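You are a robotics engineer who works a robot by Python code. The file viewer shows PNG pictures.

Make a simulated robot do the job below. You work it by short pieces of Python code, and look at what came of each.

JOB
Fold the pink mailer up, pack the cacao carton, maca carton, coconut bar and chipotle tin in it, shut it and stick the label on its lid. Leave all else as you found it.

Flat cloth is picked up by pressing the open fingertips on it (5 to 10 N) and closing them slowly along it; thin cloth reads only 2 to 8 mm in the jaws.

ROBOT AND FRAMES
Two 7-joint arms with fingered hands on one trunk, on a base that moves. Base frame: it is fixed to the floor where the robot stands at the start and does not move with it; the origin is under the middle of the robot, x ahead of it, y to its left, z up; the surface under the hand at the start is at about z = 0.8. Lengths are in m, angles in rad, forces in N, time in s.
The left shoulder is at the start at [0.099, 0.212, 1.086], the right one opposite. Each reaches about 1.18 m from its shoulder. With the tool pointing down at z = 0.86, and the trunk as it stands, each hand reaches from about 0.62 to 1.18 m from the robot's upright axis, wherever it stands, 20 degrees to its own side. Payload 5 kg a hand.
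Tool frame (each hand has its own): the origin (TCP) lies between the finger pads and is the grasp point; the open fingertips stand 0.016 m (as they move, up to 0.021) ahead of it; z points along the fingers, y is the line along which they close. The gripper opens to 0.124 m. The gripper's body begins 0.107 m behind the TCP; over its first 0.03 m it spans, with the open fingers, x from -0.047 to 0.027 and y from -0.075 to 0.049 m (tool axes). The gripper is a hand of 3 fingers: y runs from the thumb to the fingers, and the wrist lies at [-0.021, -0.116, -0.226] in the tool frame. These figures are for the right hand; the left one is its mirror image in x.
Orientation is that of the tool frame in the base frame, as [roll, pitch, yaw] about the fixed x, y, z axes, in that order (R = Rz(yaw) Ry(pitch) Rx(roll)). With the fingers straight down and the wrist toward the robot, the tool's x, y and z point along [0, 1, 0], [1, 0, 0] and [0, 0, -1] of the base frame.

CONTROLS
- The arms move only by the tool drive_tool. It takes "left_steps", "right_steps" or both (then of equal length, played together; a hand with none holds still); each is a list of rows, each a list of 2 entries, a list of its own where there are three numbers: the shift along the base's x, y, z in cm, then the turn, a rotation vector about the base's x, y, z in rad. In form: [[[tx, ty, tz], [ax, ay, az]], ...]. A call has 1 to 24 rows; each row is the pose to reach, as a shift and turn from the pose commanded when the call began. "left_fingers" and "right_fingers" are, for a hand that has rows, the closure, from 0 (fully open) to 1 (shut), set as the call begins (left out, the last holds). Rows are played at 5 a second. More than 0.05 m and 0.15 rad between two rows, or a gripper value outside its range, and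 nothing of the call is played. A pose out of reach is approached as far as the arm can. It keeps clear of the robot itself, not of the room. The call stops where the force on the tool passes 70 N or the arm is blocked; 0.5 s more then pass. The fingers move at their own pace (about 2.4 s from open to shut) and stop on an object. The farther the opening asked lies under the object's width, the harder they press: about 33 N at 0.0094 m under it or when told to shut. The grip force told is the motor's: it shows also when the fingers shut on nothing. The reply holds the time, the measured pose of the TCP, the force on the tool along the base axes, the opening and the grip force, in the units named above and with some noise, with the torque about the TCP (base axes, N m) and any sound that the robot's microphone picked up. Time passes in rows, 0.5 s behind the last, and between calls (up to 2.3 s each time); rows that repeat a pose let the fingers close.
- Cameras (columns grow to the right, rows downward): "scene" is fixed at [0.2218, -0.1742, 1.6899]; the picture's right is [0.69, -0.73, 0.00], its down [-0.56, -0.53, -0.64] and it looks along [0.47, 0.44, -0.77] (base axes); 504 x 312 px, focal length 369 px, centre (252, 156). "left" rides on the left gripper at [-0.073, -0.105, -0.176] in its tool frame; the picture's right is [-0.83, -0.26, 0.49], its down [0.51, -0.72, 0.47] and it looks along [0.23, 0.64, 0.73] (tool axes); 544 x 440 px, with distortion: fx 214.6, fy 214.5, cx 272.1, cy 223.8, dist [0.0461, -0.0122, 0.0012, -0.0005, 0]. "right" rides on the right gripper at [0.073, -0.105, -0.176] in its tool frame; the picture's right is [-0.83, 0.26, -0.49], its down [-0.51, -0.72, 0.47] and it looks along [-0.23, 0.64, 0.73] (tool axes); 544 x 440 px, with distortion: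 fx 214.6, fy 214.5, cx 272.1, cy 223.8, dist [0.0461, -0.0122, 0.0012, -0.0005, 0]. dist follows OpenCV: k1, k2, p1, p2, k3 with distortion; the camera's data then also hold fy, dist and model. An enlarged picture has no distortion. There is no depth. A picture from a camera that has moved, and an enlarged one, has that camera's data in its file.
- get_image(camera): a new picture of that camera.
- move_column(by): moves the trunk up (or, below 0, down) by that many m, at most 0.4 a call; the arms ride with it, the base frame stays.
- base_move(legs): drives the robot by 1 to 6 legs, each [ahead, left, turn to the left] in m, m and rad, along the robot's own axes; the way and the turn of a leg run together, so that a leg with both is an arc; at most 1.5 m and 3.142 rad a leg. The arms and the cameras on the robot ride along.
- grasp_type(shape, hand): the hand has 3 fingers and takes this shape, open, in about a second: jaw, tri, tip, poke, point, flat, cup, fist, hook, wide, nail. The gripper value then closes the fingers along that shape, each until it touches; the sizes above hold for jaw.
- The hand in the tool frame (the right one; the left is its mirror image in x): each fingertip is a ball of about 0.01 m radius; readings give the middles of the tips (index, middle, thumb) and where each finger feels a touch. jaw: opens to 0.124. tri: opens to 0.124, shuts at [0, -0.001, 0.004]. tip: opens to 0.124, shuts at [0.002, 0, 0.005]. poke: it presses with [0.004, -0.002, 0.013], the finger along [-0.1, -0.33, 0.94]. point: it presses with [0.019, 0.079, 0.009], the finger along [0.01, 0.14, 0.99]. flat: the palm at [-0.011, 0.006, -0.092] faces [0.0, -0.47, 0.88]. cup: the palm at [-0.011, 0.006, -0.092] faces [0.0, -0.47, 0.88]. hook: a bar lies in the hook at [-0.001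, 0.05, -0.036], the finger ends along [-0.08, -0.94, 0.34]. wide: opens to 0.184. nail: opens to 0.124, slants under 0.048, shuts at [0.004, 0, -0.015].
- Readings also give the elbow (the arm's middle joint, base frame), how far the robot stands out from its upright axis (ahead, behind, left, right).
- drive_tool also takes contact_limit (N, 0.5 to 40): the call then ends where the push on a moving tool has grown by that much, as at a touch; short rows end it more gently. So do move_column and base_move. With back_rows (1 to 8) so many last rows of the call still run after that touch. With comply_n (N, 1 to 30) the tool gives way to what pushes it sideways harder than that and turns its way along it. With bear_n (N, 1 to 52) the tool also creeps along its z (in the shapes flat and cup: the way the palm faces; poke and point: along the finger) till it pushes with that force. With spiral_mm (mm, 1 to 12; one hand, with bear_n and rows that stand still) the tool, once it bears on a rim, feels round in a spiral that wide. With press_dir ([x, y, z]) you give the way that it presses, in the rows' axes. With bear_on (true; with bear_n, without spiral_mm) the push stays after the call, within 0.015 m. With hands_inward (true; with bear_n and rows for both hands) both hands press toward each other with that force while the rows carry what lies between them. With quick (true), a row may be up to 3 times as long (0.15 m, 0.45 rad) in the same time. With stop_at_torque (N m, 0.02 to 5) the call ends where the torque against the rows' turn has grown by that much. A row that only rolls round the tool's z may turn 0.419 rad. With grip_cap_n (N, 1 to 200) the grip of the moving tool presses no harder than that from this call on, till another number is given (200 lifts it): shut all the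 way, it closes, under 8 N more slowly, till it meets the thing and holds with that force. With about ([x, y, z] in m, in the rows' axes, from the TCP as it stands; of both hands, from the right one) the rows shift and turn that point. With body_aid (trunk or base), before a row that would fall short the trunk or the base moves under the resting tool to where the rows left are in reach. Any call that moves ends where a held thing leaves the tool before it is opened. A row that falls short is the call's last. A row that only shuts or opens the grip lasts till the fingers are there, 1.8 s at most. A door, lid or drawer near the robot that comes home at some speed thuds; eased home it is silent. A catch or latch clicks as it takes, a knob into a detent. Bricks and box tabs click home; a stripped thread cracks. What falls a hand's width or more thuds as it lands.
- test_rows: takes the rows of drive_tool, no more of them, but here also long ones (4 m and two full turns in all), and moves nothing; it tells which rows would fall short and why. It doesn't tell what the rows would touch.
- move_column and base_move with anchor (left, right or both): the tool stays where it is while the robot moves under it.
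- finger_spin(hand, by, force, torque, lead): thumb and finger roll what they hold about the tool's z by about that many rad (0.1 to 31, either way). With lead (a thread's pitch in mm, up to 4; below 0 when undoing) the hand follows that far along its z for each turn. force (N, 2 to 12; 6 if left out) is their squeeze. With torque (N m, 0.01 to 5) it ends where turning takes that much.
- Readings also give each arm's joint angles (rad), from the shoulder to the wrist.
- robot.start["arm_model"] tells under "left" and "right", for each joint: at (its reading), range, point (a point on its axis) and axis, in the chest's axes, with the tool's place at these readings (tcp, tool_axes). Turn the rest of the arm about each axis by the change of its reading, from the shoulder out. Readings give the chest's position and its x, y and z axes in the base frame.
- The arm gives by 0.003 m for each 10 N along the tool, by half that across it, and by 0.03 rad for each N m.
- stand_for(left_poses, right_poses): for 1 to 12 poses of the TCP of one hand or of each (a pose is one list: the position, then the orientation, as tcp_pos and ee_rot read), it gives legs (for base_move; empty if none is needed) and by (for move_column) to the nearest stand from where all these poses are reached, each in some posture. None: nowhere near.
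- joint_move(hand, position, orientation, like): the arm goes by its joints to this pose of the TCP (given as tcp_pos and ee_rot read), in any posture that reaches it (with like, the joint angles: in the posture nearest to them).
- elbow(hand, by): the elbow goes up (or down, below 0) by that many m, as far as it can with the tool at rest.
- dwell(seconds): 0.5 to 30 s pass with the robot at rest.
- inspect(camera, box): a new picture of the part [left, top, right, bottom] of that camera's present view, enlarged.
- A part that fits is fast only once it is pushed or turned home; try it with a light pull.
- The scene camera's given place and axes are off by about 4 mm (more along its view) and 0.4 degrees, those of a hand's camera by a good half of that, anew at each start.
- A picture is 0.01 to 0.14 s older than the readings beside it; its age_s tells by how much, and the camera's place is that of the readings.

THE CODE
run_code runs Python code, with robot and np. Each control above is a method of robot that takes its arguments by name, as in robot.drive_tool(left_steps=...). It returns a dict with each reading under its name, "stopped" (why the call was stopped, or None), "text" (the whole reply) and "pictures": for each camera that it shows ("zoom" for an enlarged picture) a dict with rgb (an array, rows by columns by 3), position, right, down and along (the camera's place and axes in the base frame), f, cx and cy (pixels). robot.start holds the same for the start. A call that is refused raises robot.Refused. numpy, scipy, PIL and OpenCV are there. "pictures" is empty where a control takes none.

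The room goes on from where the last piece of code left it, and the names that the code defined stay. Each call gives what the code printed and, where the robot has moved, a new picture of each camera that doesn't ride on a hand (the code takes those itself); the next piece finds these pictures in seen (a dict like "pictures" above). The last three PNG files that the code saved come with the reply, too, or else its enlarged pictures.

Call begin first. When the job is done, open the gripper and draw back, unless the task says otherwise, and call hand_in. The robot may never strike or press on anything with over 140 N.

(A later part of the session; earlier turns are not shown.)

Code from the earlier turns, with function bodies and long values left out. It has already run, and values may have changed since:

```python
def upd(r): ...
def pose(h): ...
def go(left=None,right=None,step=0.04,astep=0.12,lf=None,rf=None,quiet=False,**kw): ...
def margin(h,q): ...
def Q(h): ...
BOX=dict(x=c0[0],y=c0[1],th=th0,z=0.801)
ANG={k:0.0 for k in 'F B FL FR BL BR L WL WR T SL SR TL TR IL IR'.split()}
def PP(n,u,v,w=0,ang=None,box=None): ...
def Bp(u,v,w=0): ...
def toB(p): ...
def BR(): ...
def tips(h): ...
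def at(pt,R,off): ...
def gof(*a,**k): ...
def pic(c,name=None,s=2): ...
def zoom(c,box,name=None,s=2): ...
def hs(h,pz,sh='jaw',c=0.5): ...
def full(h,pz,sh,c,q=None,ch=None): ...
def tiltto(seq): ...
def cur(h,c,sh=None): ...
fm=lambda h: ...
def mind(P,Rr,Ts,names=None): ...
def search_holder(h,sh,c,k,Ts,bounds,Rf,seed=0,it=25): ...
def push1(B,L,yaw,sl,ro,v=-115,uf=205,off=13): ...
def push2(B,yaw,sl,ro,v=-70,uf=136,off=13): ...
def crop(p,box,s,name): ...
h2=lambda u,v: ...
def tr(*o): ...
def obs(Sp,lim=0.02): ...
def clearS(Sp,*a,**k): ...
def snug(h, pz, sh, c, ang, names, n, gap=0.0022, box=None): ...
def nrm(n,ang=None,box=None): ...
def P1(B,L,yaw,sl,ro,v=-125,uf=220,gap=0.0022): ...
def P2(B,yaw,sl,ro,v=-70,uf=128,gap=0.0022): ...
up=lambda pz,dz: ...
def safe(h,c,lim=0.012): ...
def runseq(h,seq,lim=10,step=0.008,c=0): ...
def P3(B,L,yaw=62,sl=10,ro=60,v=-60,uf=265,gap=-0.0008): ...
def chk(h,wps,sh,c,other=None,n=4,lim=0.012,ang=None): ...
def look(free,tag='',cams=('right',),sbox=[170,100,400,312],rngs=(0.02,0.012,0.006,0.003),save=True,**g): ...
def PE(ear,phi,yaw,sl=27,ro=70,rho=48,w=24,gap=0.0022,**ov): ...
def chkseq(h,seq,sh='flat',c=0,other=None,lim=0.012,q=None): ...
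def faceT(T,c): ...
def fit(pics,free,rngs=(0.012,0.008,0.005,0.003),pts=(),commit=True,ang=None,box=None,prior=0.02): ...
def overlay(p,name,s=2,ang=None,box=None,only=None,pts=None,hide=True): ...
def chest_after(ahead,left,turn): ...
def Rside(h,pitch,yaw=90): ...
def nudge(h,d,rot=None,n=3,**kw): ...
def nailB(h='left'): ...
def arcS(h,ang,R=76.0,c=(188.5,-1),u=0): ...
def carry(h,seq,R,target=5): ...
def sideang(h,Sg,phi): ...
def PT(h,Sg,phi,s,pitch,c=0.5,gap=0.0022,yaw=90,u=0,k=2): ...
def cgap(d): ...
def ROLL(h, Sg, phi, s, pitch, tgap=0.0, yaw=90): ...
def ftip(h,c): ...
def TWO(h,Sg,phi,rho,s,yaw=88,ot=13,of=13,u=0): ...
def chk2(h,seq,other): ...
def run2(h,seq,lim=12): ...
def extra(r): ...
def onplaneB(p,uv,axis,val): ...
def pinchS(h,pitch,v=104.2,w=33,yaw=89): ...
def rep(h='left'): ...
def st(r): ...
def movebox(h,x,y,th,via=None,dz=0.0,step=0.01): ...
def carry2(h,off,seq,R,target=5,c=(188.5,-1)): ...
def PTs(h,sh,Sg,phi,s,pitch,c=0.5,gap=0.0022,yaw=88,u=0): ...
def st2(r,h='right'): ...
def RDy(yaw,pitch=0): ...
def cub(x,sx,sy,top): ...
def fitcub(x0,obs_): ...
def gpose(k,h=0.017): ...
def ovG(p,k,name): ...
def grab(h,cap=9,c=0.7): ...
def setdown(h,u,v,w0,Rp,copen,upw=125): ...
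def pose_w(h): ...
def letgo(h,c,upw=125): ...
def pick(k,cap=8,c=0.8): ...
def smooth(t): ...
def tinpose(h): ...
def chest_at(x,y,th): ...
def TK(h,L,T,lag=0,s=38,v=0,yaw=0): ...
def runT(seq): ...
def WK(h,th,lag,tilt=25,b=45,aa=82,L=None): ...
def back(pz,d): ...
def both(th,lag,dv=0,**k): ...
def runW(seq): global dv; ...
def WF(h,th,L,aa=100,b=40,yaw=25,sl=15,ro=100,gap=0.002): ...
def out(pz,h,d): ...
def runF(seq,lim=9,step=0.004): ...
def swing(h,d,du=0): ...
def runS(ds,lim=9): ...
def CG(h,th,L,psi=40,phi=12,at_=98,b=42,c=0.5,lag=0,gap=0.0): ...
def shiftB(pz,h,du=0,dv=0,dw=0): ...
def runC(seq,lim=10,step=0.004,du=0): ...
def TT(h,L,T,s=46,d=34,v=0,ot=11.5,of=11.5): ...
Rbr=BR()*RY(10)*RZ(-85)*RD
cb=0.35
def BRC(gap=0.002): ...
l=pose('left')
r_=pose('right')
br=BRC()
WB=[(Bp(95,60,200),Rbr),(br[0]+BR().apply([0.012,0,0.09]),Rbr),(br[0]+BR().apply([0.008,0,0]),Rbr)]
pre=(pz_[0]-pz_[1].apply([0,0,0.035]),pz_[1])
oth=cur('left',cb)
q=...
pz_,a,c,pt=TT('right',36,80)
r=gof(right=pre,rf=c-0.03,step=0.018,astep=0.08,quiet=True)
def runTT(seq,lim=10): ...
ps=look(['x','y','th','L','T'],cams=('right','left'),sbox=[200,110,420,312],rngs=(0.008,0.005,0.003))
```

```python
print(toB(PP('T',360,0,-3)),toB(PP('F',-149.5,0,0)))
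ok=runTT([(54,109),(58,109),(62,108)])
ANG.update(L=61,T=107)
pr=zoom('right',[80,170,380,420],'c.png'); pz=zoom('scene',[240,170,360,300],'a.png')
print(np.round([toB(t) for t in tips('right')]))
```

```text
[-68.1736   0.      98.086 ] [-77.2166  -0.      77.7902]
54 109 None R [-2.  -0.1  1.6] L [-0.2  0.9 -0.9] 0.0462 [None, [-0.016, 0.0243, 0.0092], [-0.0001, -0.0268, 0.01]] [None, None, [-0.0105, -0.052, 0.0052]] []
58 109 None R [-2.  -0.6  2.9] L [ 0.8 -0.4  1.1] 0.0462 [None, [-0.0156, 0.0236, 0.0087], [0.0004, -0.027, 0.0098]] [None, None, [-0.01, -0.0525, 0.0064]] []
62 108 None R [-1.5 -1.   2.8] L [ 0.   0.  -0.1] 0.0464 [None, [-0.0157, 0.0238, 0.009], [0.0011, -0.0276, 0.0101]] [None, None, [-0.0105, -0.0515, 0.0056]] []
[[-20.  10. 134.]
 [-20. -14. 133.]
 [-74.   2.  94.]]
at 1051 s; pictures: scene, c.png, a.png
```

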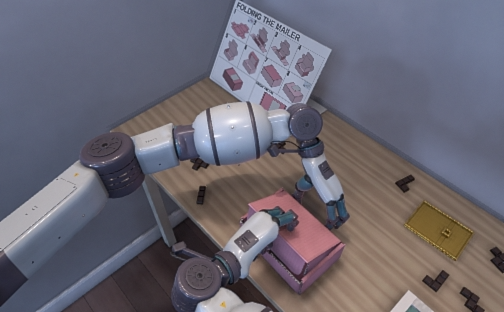

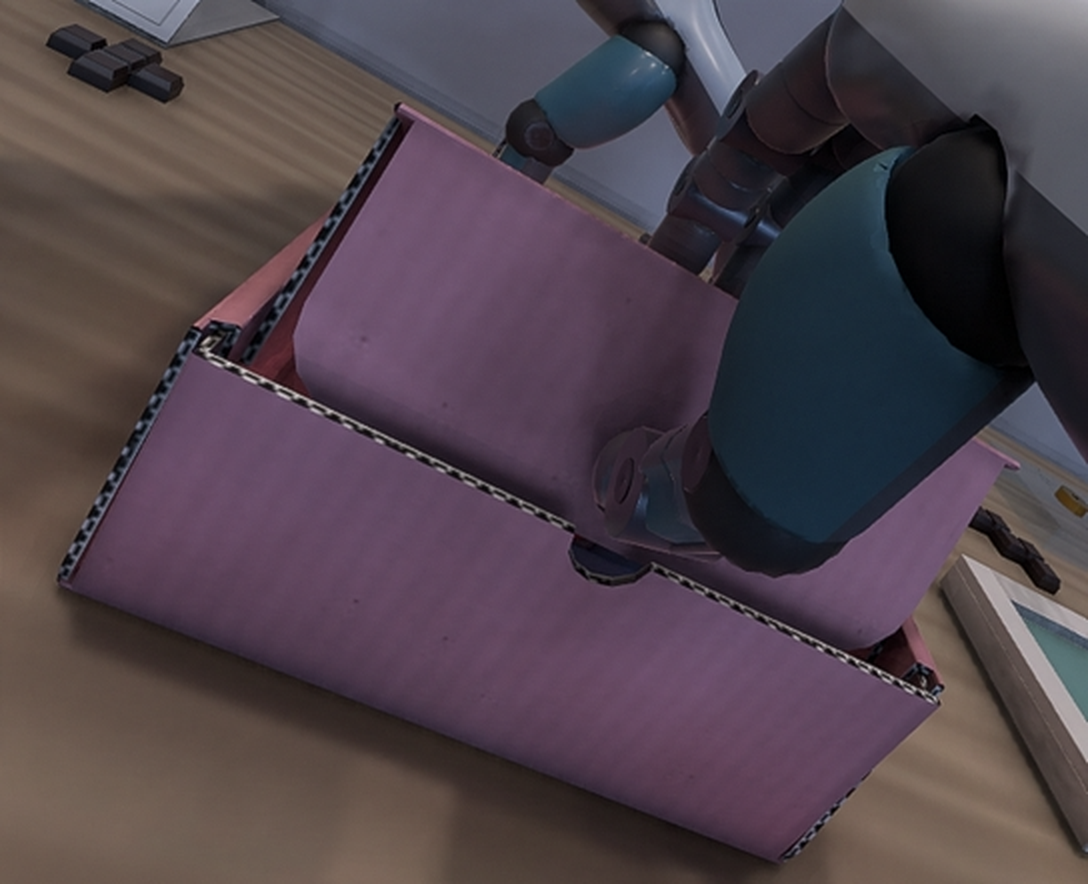

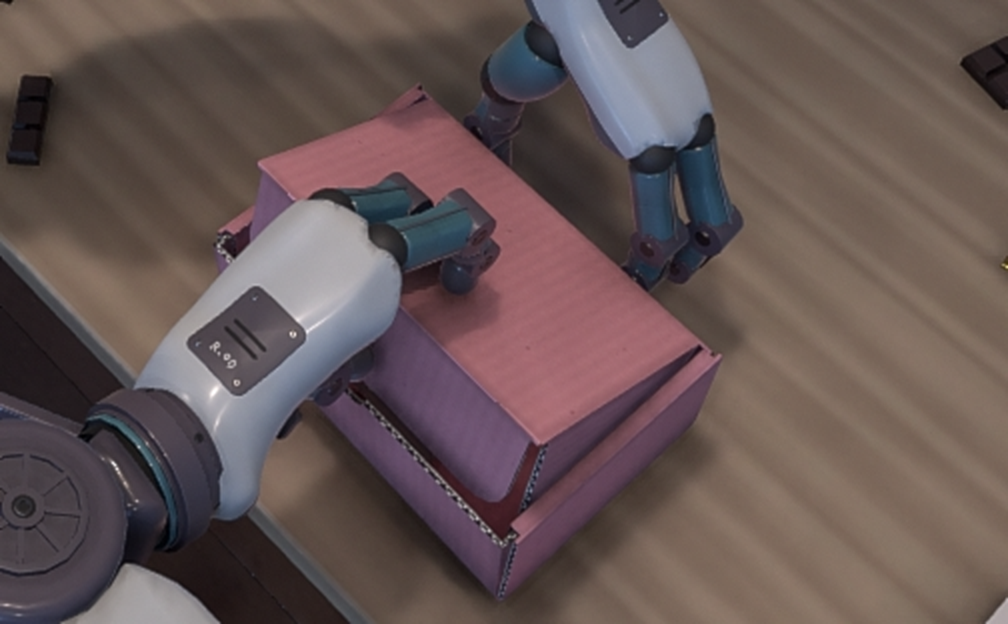

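```python
def FP(L,pitch,c,d=33,v=0,of=10.5):
    a=dict(ANG,L=L,T=97); return at(PP('L',287.5-d,v,-1.5-of,ang=a),BR()*RDy(0,pitch),ftip('right',c)),a
sq=[(65,30,0.62),(69,22,0.60),(73,16,0.57),(77,11,0.54),(81,7,0.5),(84,4,0.5),(87,2,0.5)]
oth=cur('left',cb)
for L_,pt,c in sq:
    pz_,a=FP(L_,pt,c); print(L_,clearS(hs('right',pz_,'jaw',c),a,oth,lim=0.012))
for L_,pt,c in sq:
    pz_,a=FP(L_,pt,c)
    r=go(right=pz_,rf=c,step=0.003,astep=0.03,quiet=True); Fl=BR().inv().apply(r['left_wrist_force']); Fr=BR().inv().apply(r['right_wrist_force'])
    print(L_,r['stopped'],'R',Fr.round(1),'L',Fl.round(1),np.round(toB(tips('right')[1])),r.get('right_touch'),extra(r))
    if r['stopped'] or np.linalg.norm(Fr)>11: break
pr=zoom('right',[80,170,380,420],'c.png'); pz=zoom('scene',[240,170,360,300],'a.png')
```

```text
65 F:tT 10 | L:mT 1 | T:tT 2 | hands m1-palm 94  # 
69 L:mT 1 | hands m0-palm 92  # 
73 L:mT 1 | hands m0-palm 89  # 
77 L:mT 1 | hands m0-palm 88  # 
81 L:mT 1 | hands m0-palm 87  # 
84 L:mT 1 | hands m0-palm 87  # 
87 L:mT 1 | hands m0-palm 87  # 
65 stopped in row 5 (right hand): the held thing left the tool; the commanded pose is now the measured one R [ 1.2 -1.1  1. ] L [-0.3  0.1  0.3] [-21. -14. 132.] [[0.0086, 0.027, 0.0097], [-0.0164, 0.0255, 0.0108], None] ['stopped in row 5 (right hand): the held thing left the tool; the commanded pose is now the measured one']
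at 1053 s; pictures: scene, c.png, a.png
```

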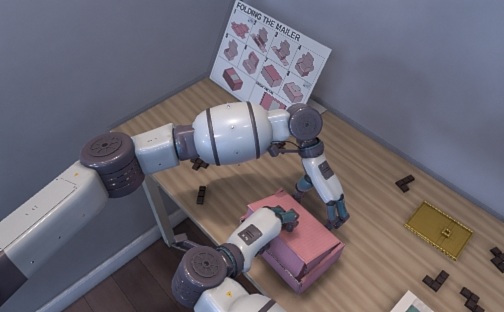

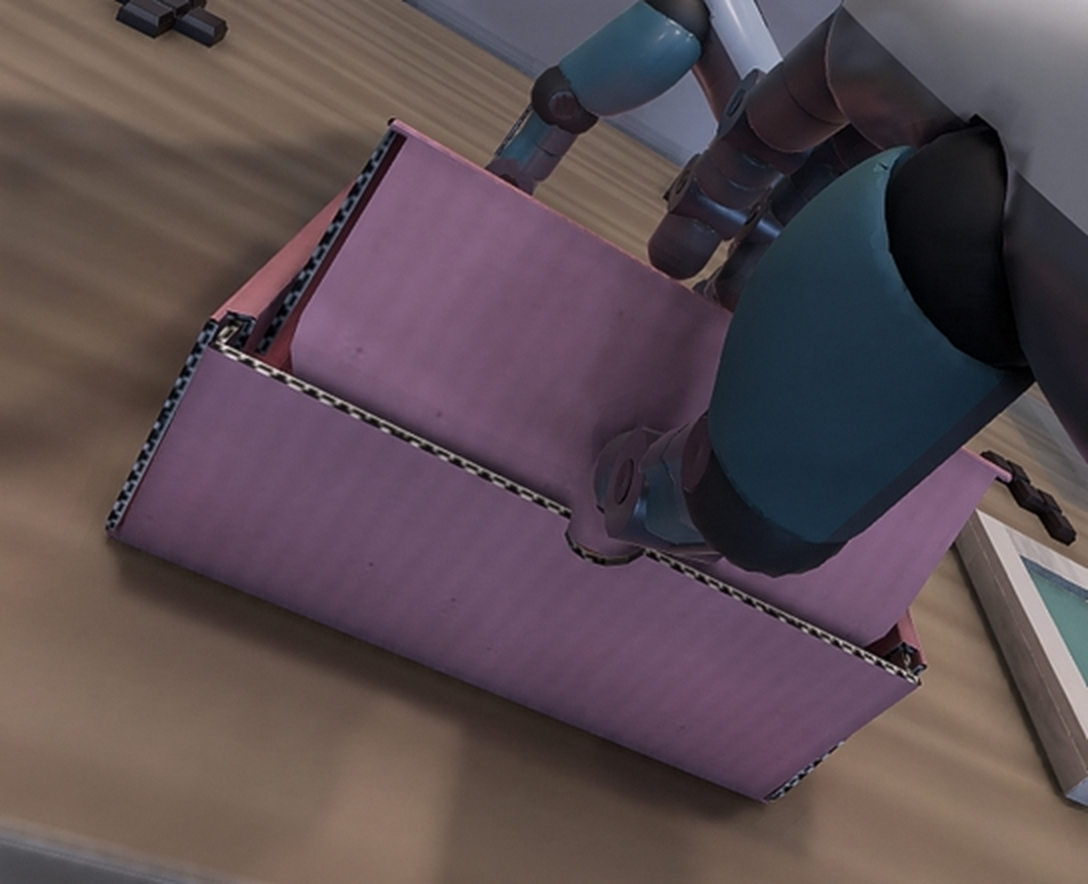

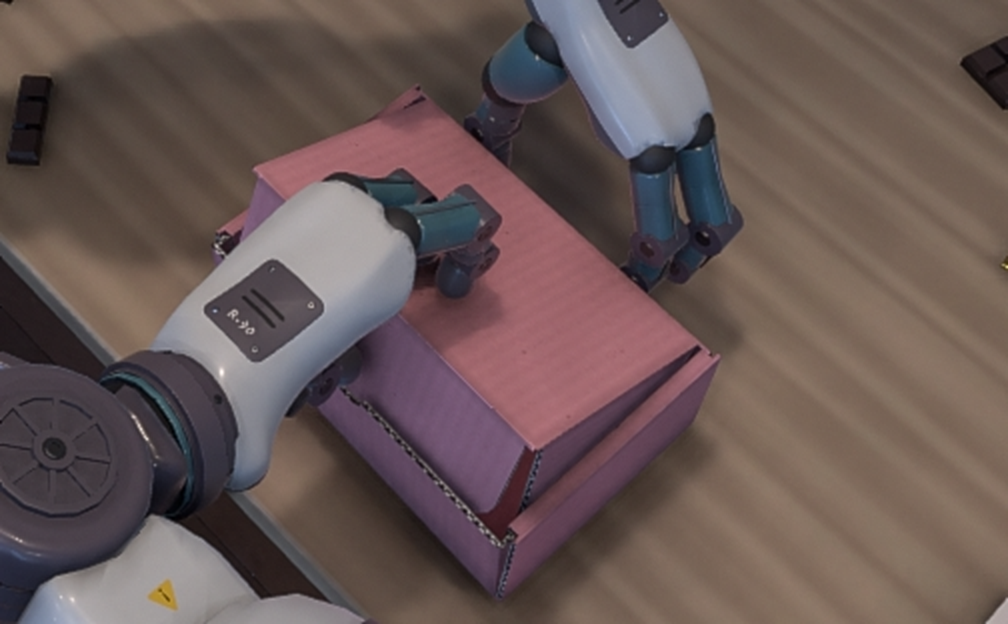

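```python
for L_,pt,c in sq[1:]:
    pz_,a=FP(L_,pt,c)
    r=gof(right=pz_,rf=c,step=0.003,astep=0.03,quiet=True); Fl=BR().inv().apply(r['left_wrist_force']); Fr=BR().inv().apply(r['right_wrist_force'])
    print(L_,r['stopped'],'R',Fr.round(1),'L',Fl.round(1),np.round(toB(tips('right')[1])),r.get('right_touch'),extra(r))
    if r['stopped'] or np.linalg.norm(Fr)>11: break
pr=zoom('right',[80,170,380,420],'c.png'); pz=zoom('scene',[240,170,360,300],'a.png')
```

```text
69 None R [2.1 0.  1.4] L [0.3 0.5 0.6] [-27. -11. 124.] [[0.0091, 0.0285, 0.0122], [-0.0182, 0.0324, 0.0163], None] []
73 None R [1.9 1.1 1.9] L [-1.   1.1 -0.2] [-28. -12. 117.] [None, [-0.0161, 0.0351, 0.015], None] []
77 None R [ 1.3 -0.3  0.8] L [ 0.4 -0.1  0.4] [-33. -11. 109.] [None, [-0.0137, 0.0359, 0.0153], None] []
81 None R [-0.3  1.3  1.8] L [-0.1  0.6 -1.2] [-33. -10. 103.] [None, [-0.0131, 0.0405, 0.016], None] []
84 None R [ 0.9 -1.2  2.6] L [-0.8 -1.6  0.5] [-36. -14.  97.] [None, [-0.0132, 0.0406, 0.0159], None] []
87 None R [0.3 0.4 1.4] L [-0.3  1.1 -0.6] [-37. -10.  90.] [None, [-0.0111, 0.0377, 0.0152], None] []
at 1059 s; pictures: scene, c.png, a.png
```

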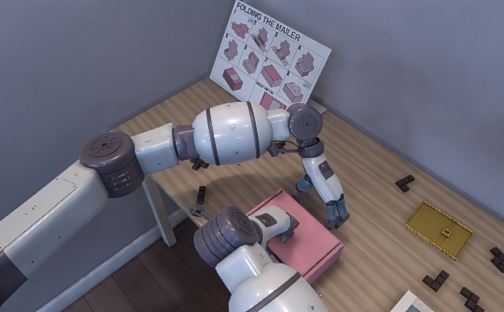

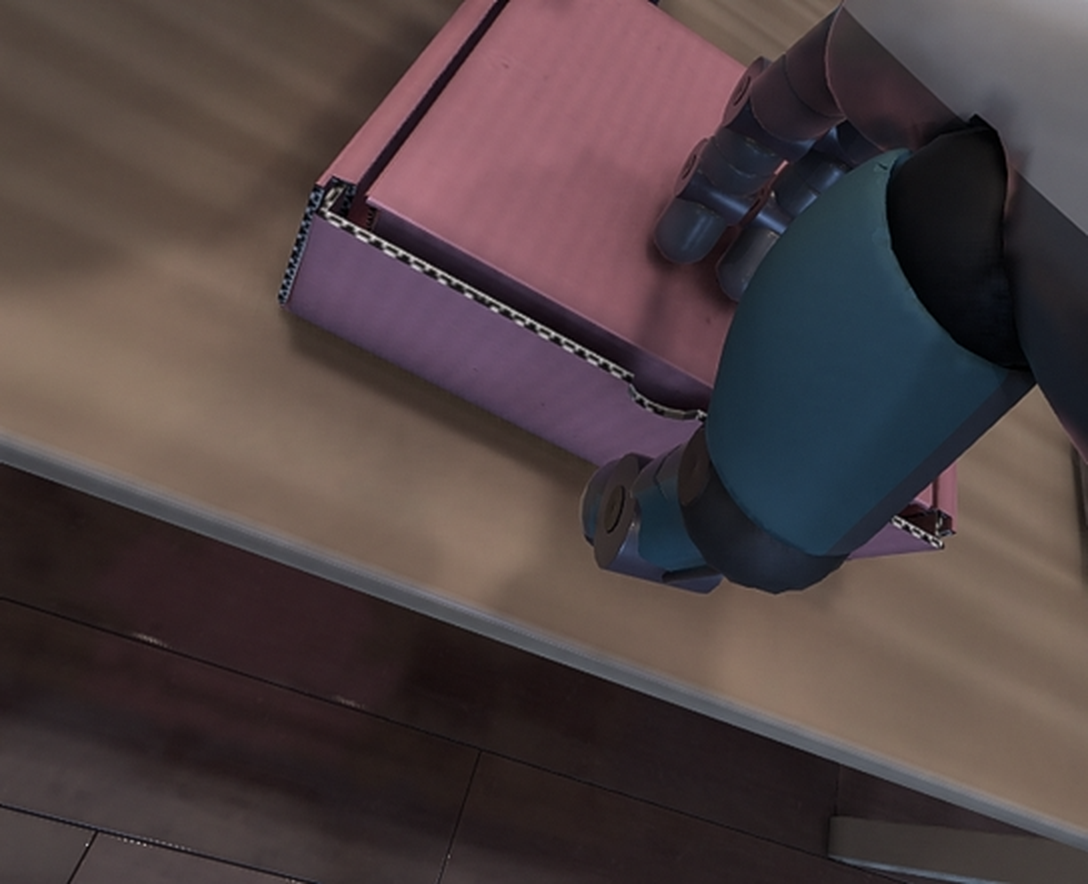

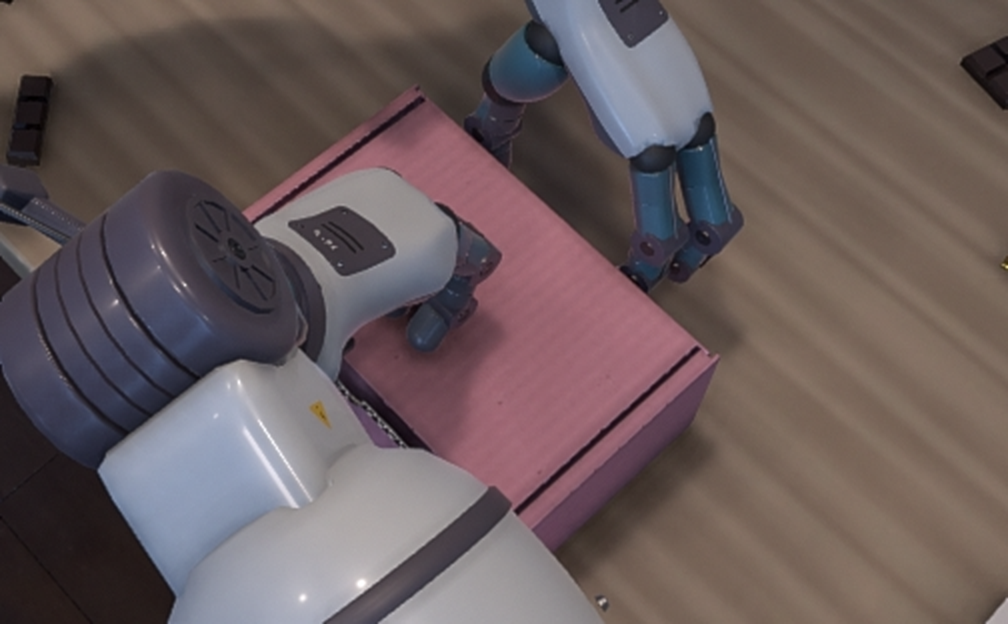

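```python
print(pose('right')[0], pose('left')[0])
z=zoom('scene',[240,170,360,300],'a.png')
p=pic('right','b.png'); p=pic('left','c.png')
```

```text
[0.5324 0.0733 0.8962] [0.6936 0.0553 0.8541]
at 1059 s; pictures: a.png, b.png, c.png
```

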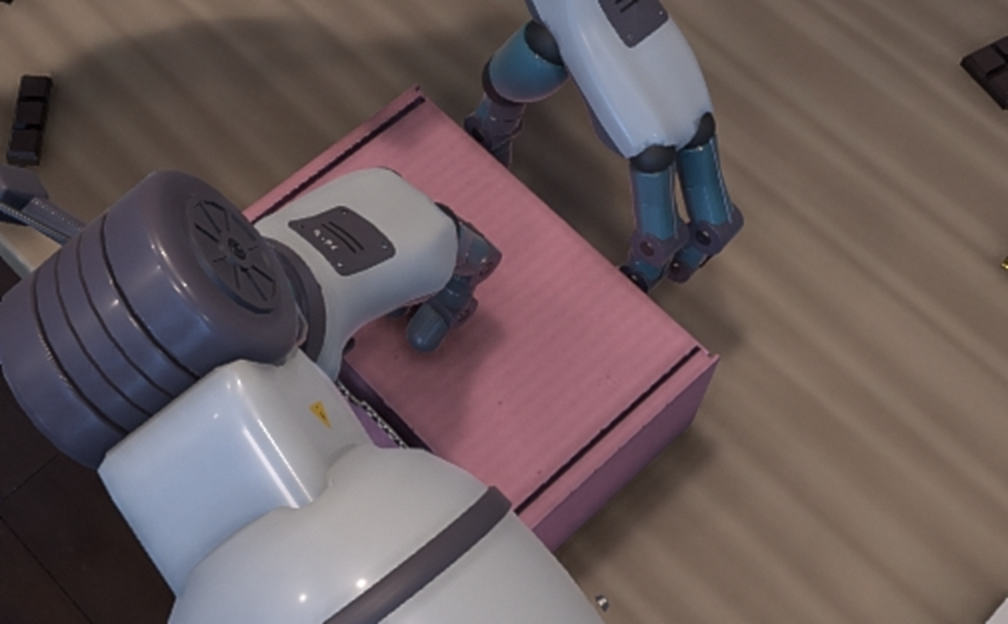

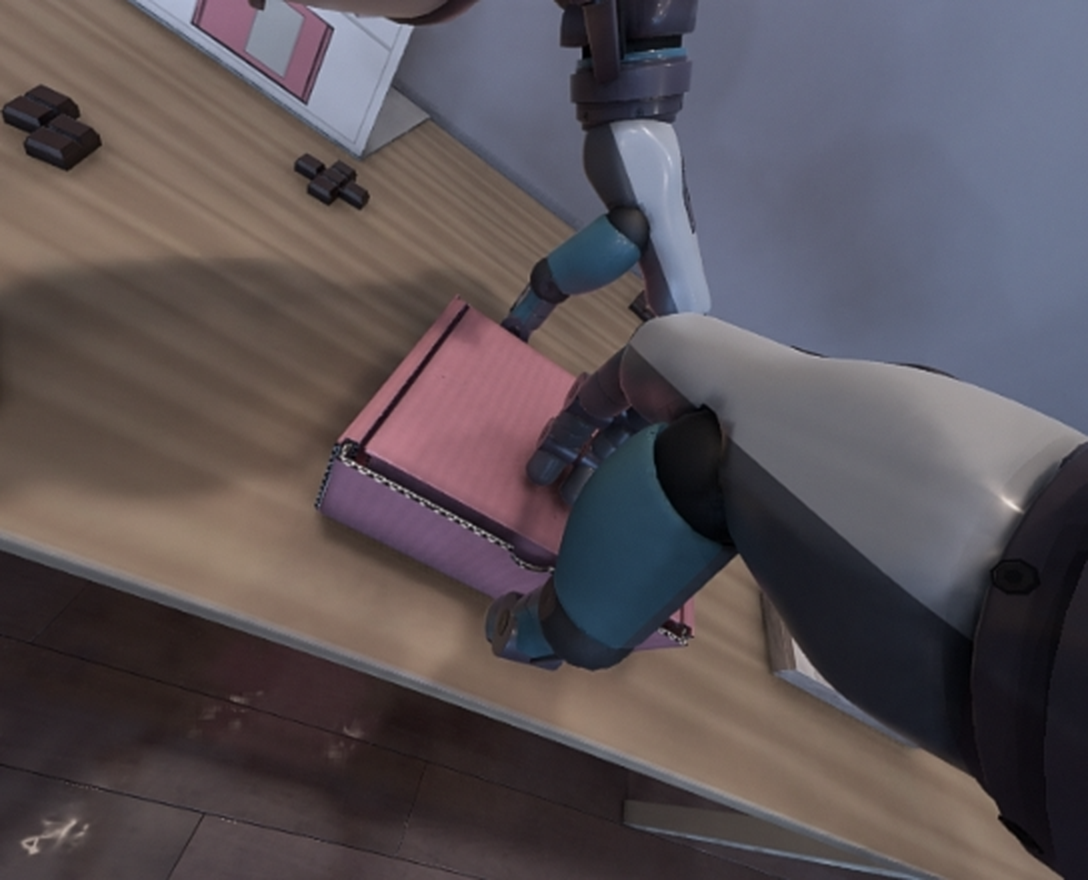

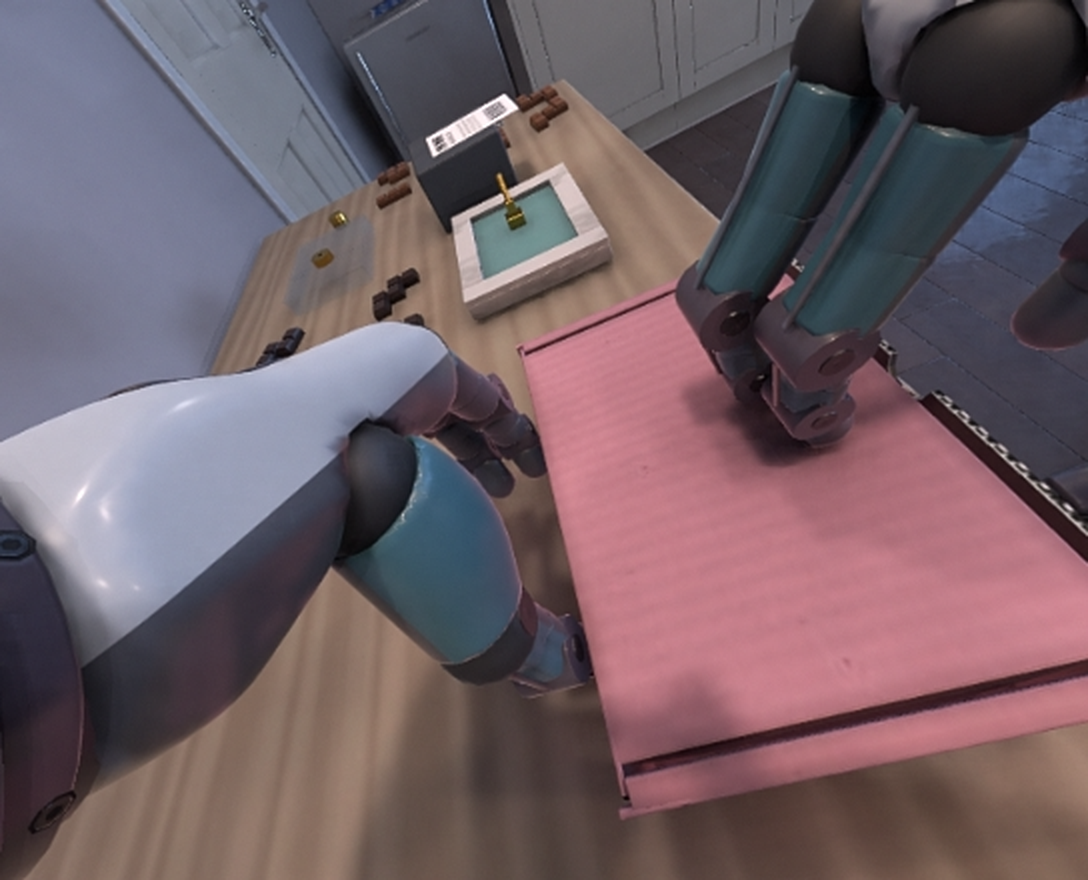

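```python
for L in (88,89,90,91,92):
    pz,a=FP(L,2,0.5)
    r=go(right=pz,step=0.002,contact_limit=8,quiet=True)
    r=upd(robot.dwell(seconds=0.6)) if not r['stopped'] else r
    print(L,end=' '); st2(r); print('   tips',np.round([toB(t) for t in tips('right')],1).tolist(), 'left F',np.round(r['left_wrist_force'],1))
    if np.linalg.norm(r['right_wrist_force'])>8: break
z=zoom('scene',[240,170,360,300],'a.png')
p=pic('right','b.png'); p=pic('left','c.png')
```

```text
88 t 1060.7 w 0.0612 g 0.1 F [-0.5 -0.7  1.4] [-78.1   2.8  92.7] None []
   tips [[-37.9, 11.4, 88.6], [-36.3, -11.9, 88.8], [-120.2, 2.8, 88.0]] left F [ 0.9 -0.8  0.8]
89 t 1062.0 w 0.0618 g 0.1 F [-0.3  0.2  1.7] [-77.3   2.6  90.5] None []
   tips [[-36.1, 11.9, 87.9], [-36.9, -12.8, 86.9], [-119.3, 3.0, 86.0]] left F [ 0.3 -0.4 -0.5]
90 t 1063.3 w 0.0613 g 0.1 F [-1.7  0.4  1. ] [-76.6   3.7  90.7] None []
   tips [[-35.4, 13.3, 88.2], [-36.3, -11.2, 86.8], [-118.7, 3.7, 86.1]] left F [0.2 0.1 0.1]
91 t 1064.6 w 0.0612 g 0.1 F [-0.6  1.6  6.6] [-76.7   2.3  89.5] None []
   tips [[-35.5, 10.6, 85.9], [-35.6, -13.6, 86.6], [-118.7, 2.6, 84.4]] left F [ 1.  -0.3 -0.8]
92 t 1066.3 w 0.0628 g 0.0 F [ 2.8 -0.  11. ] [-77.4   3.8  88.9] None []
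   tips [[-36.0, 11.5, 87.2], [-35.7, -11.0, 86.4], [-119.4, 4.2, 83.8]] left F [ 0.3  0.2 -0.7]
at 1066 s; pictures: scene, a.png, b.png, c.png
```

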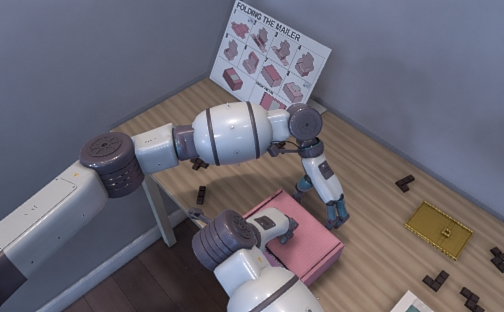

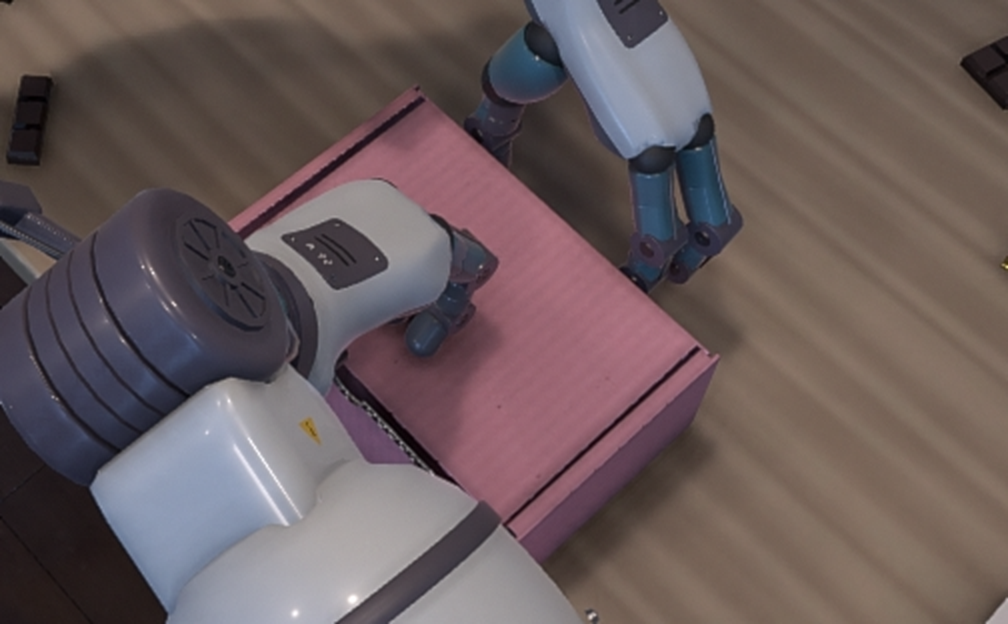

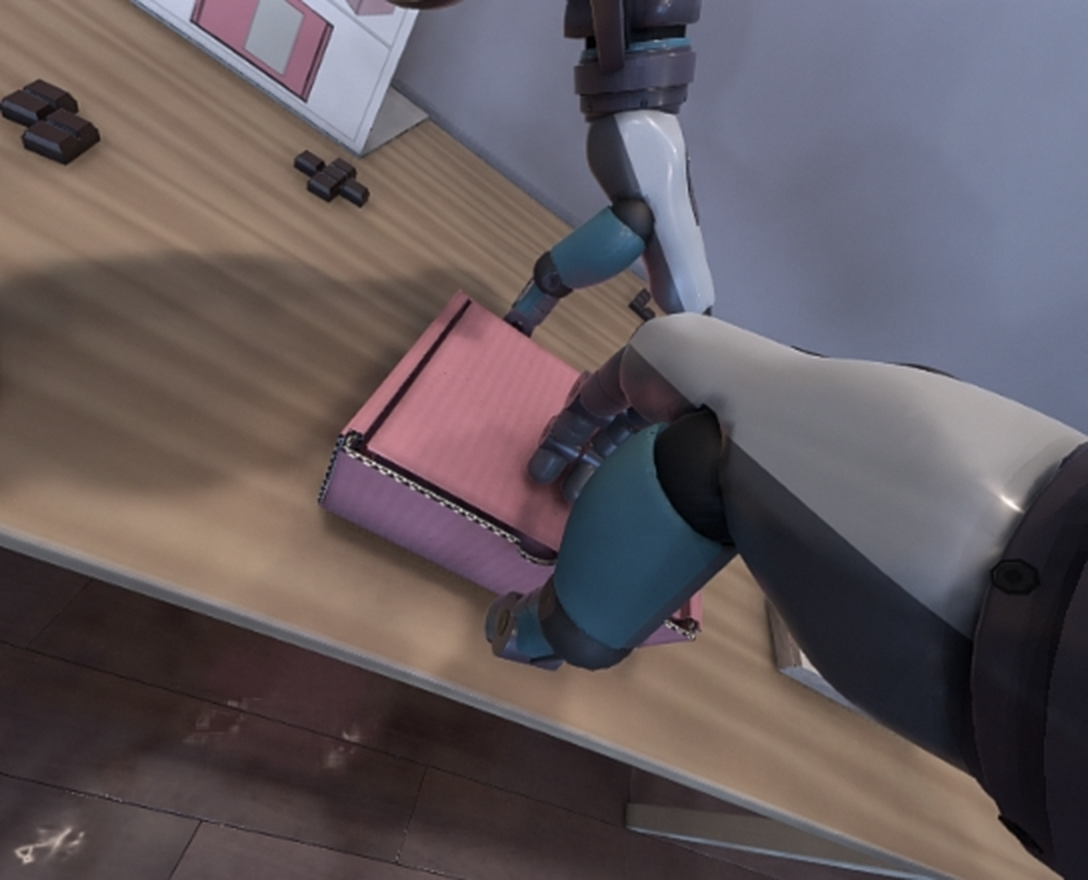

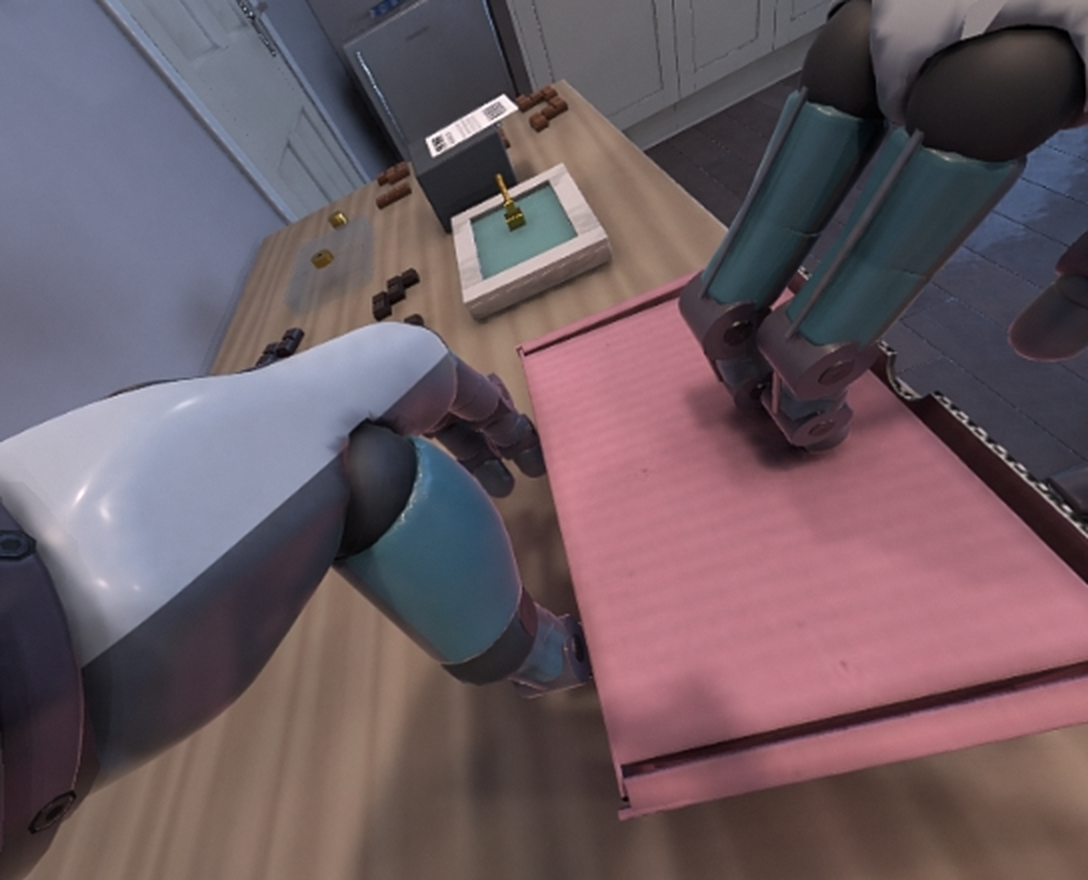

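```python
p0,R0=pose('right')
r=gof(right=(p0+[0,0,0.012],R0),step=0.002,quiet=True); st2(r)
r=gof(right=(p0+[-0.01,0,0.07],R0),step=0.012,quiet=True); st2(r)
r=upd(robot.dwell(seconds=2)); st2(r)
z=zoom('scene',[240,170,360,300],'a.png')
p=pic('right','b.png'); p=pic('left','c.png')
```

```text
t 1067.9 w 0.0609 g 0.1 F [-1.3  0.3 -0.5] [-77.7   5.8  95.2] None []
t 1069.7 w 0.0609 g 0.1 F [-0.3  0.2  0.4] [-88.1   1.5 158.2] None []
t 1071.7 w 0.0609 g 0.0 F [-0.2 -0.2 -0.3] [-88.2   1.7 158.3] None []
at 1072 s; pictures: scene, a.png, b.png, c.png
```

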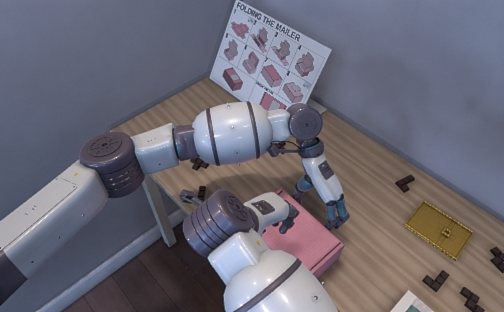

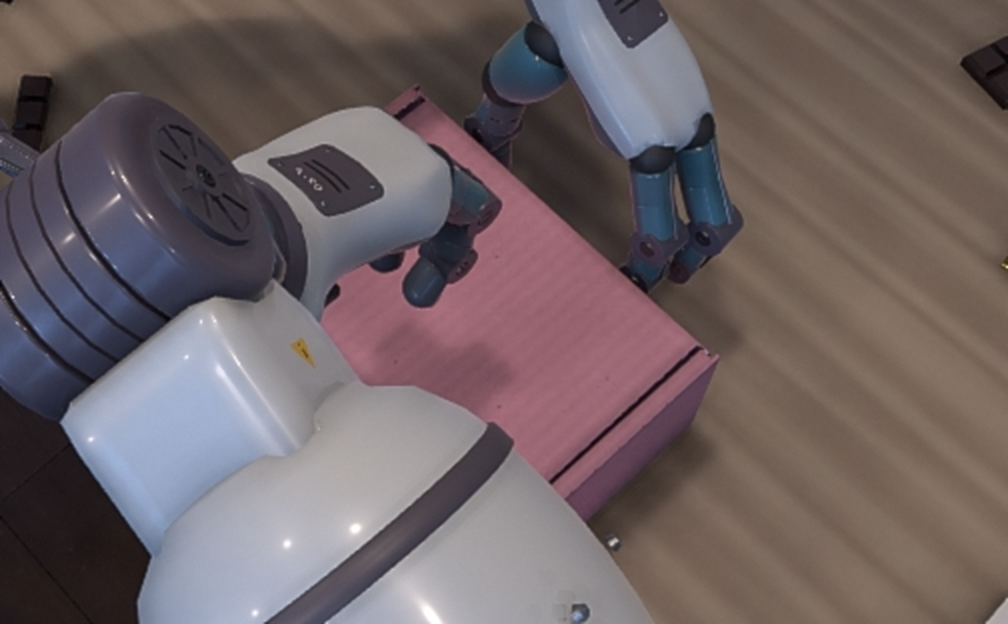

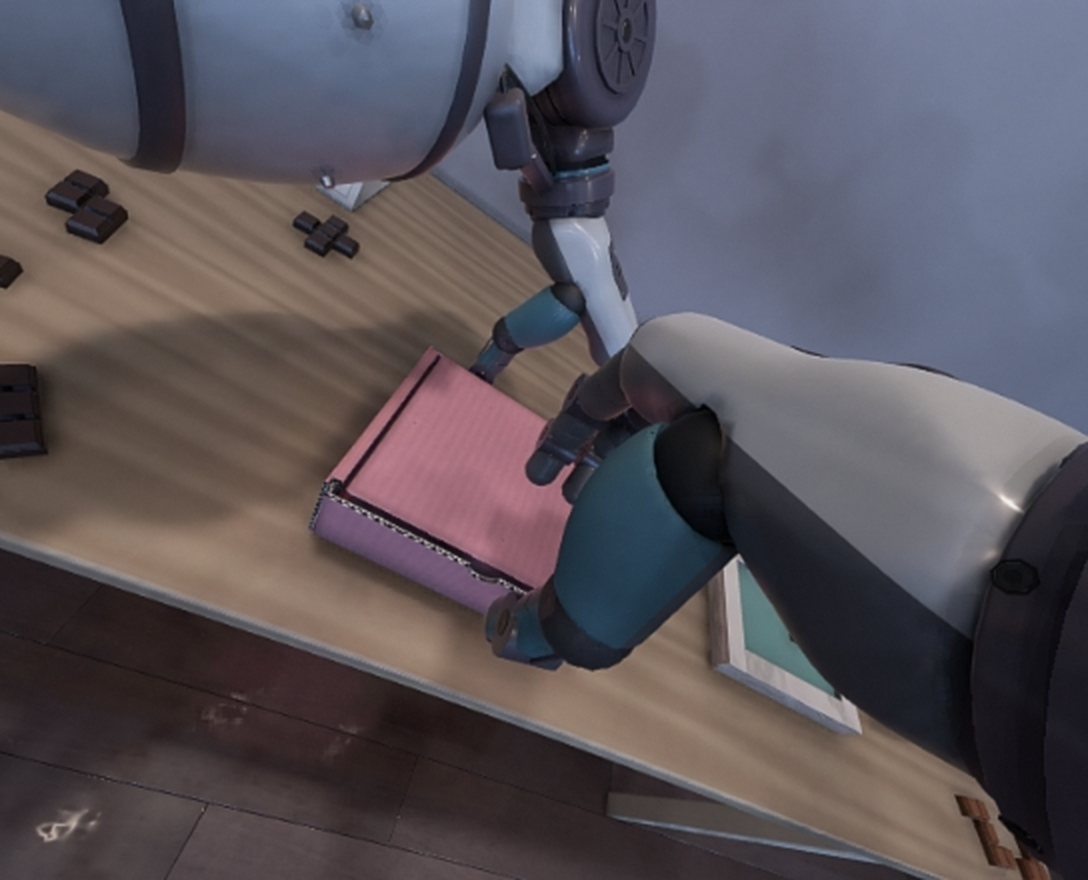

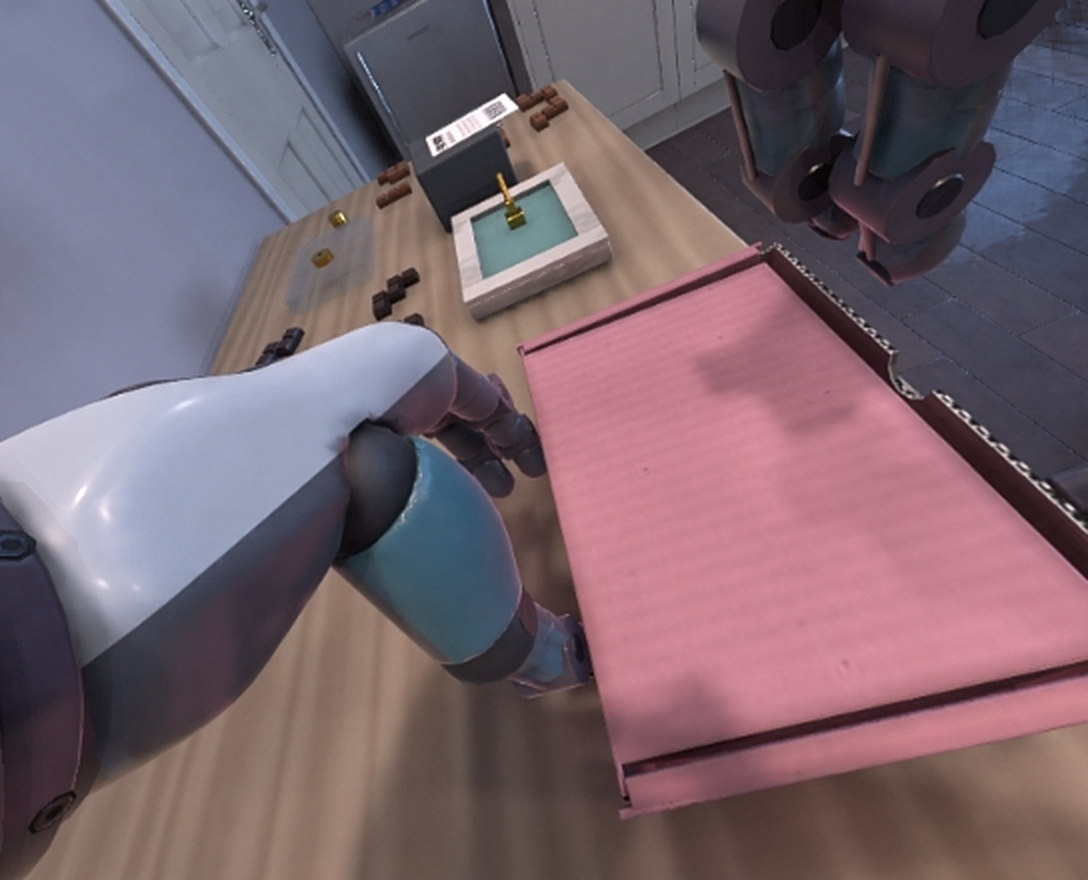

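```python
z1=zoom('right',[130,210,290,330],'a.png')
z2=zoom('left',[350,100,544,280],'b.png')
ANG.update(L=89,T=90)
ps=[pic('right'),pic('left'),zoom('scene',[240,170,360,300])]
print(ANG,BOX)
overlay(ps[1],'c.png')
```

```text
{'F': np.float64(85.79700241174915), 'B': 92, 'FL': 90, 'FR': 90, 'BL': 90, 'BR': 90, 'L': 89, 'WL': 88, 'WR': 88, 'T': 90, 'SL': 90, 'SR': 90, 'TL': 88, 'TR': 88, 'IL': 92, 'IR': 92} {'x': np.float64(0.6071857676506609), 'y': np.float64(0.06014877486478615), 'th': np.float64(-5.927272109031104), 'z': 0.802, 's': 1.005, 'pitch': 0.0, 'roll': 0.0}
at 1072 s; pictures: a.png, b.png, c.png
```

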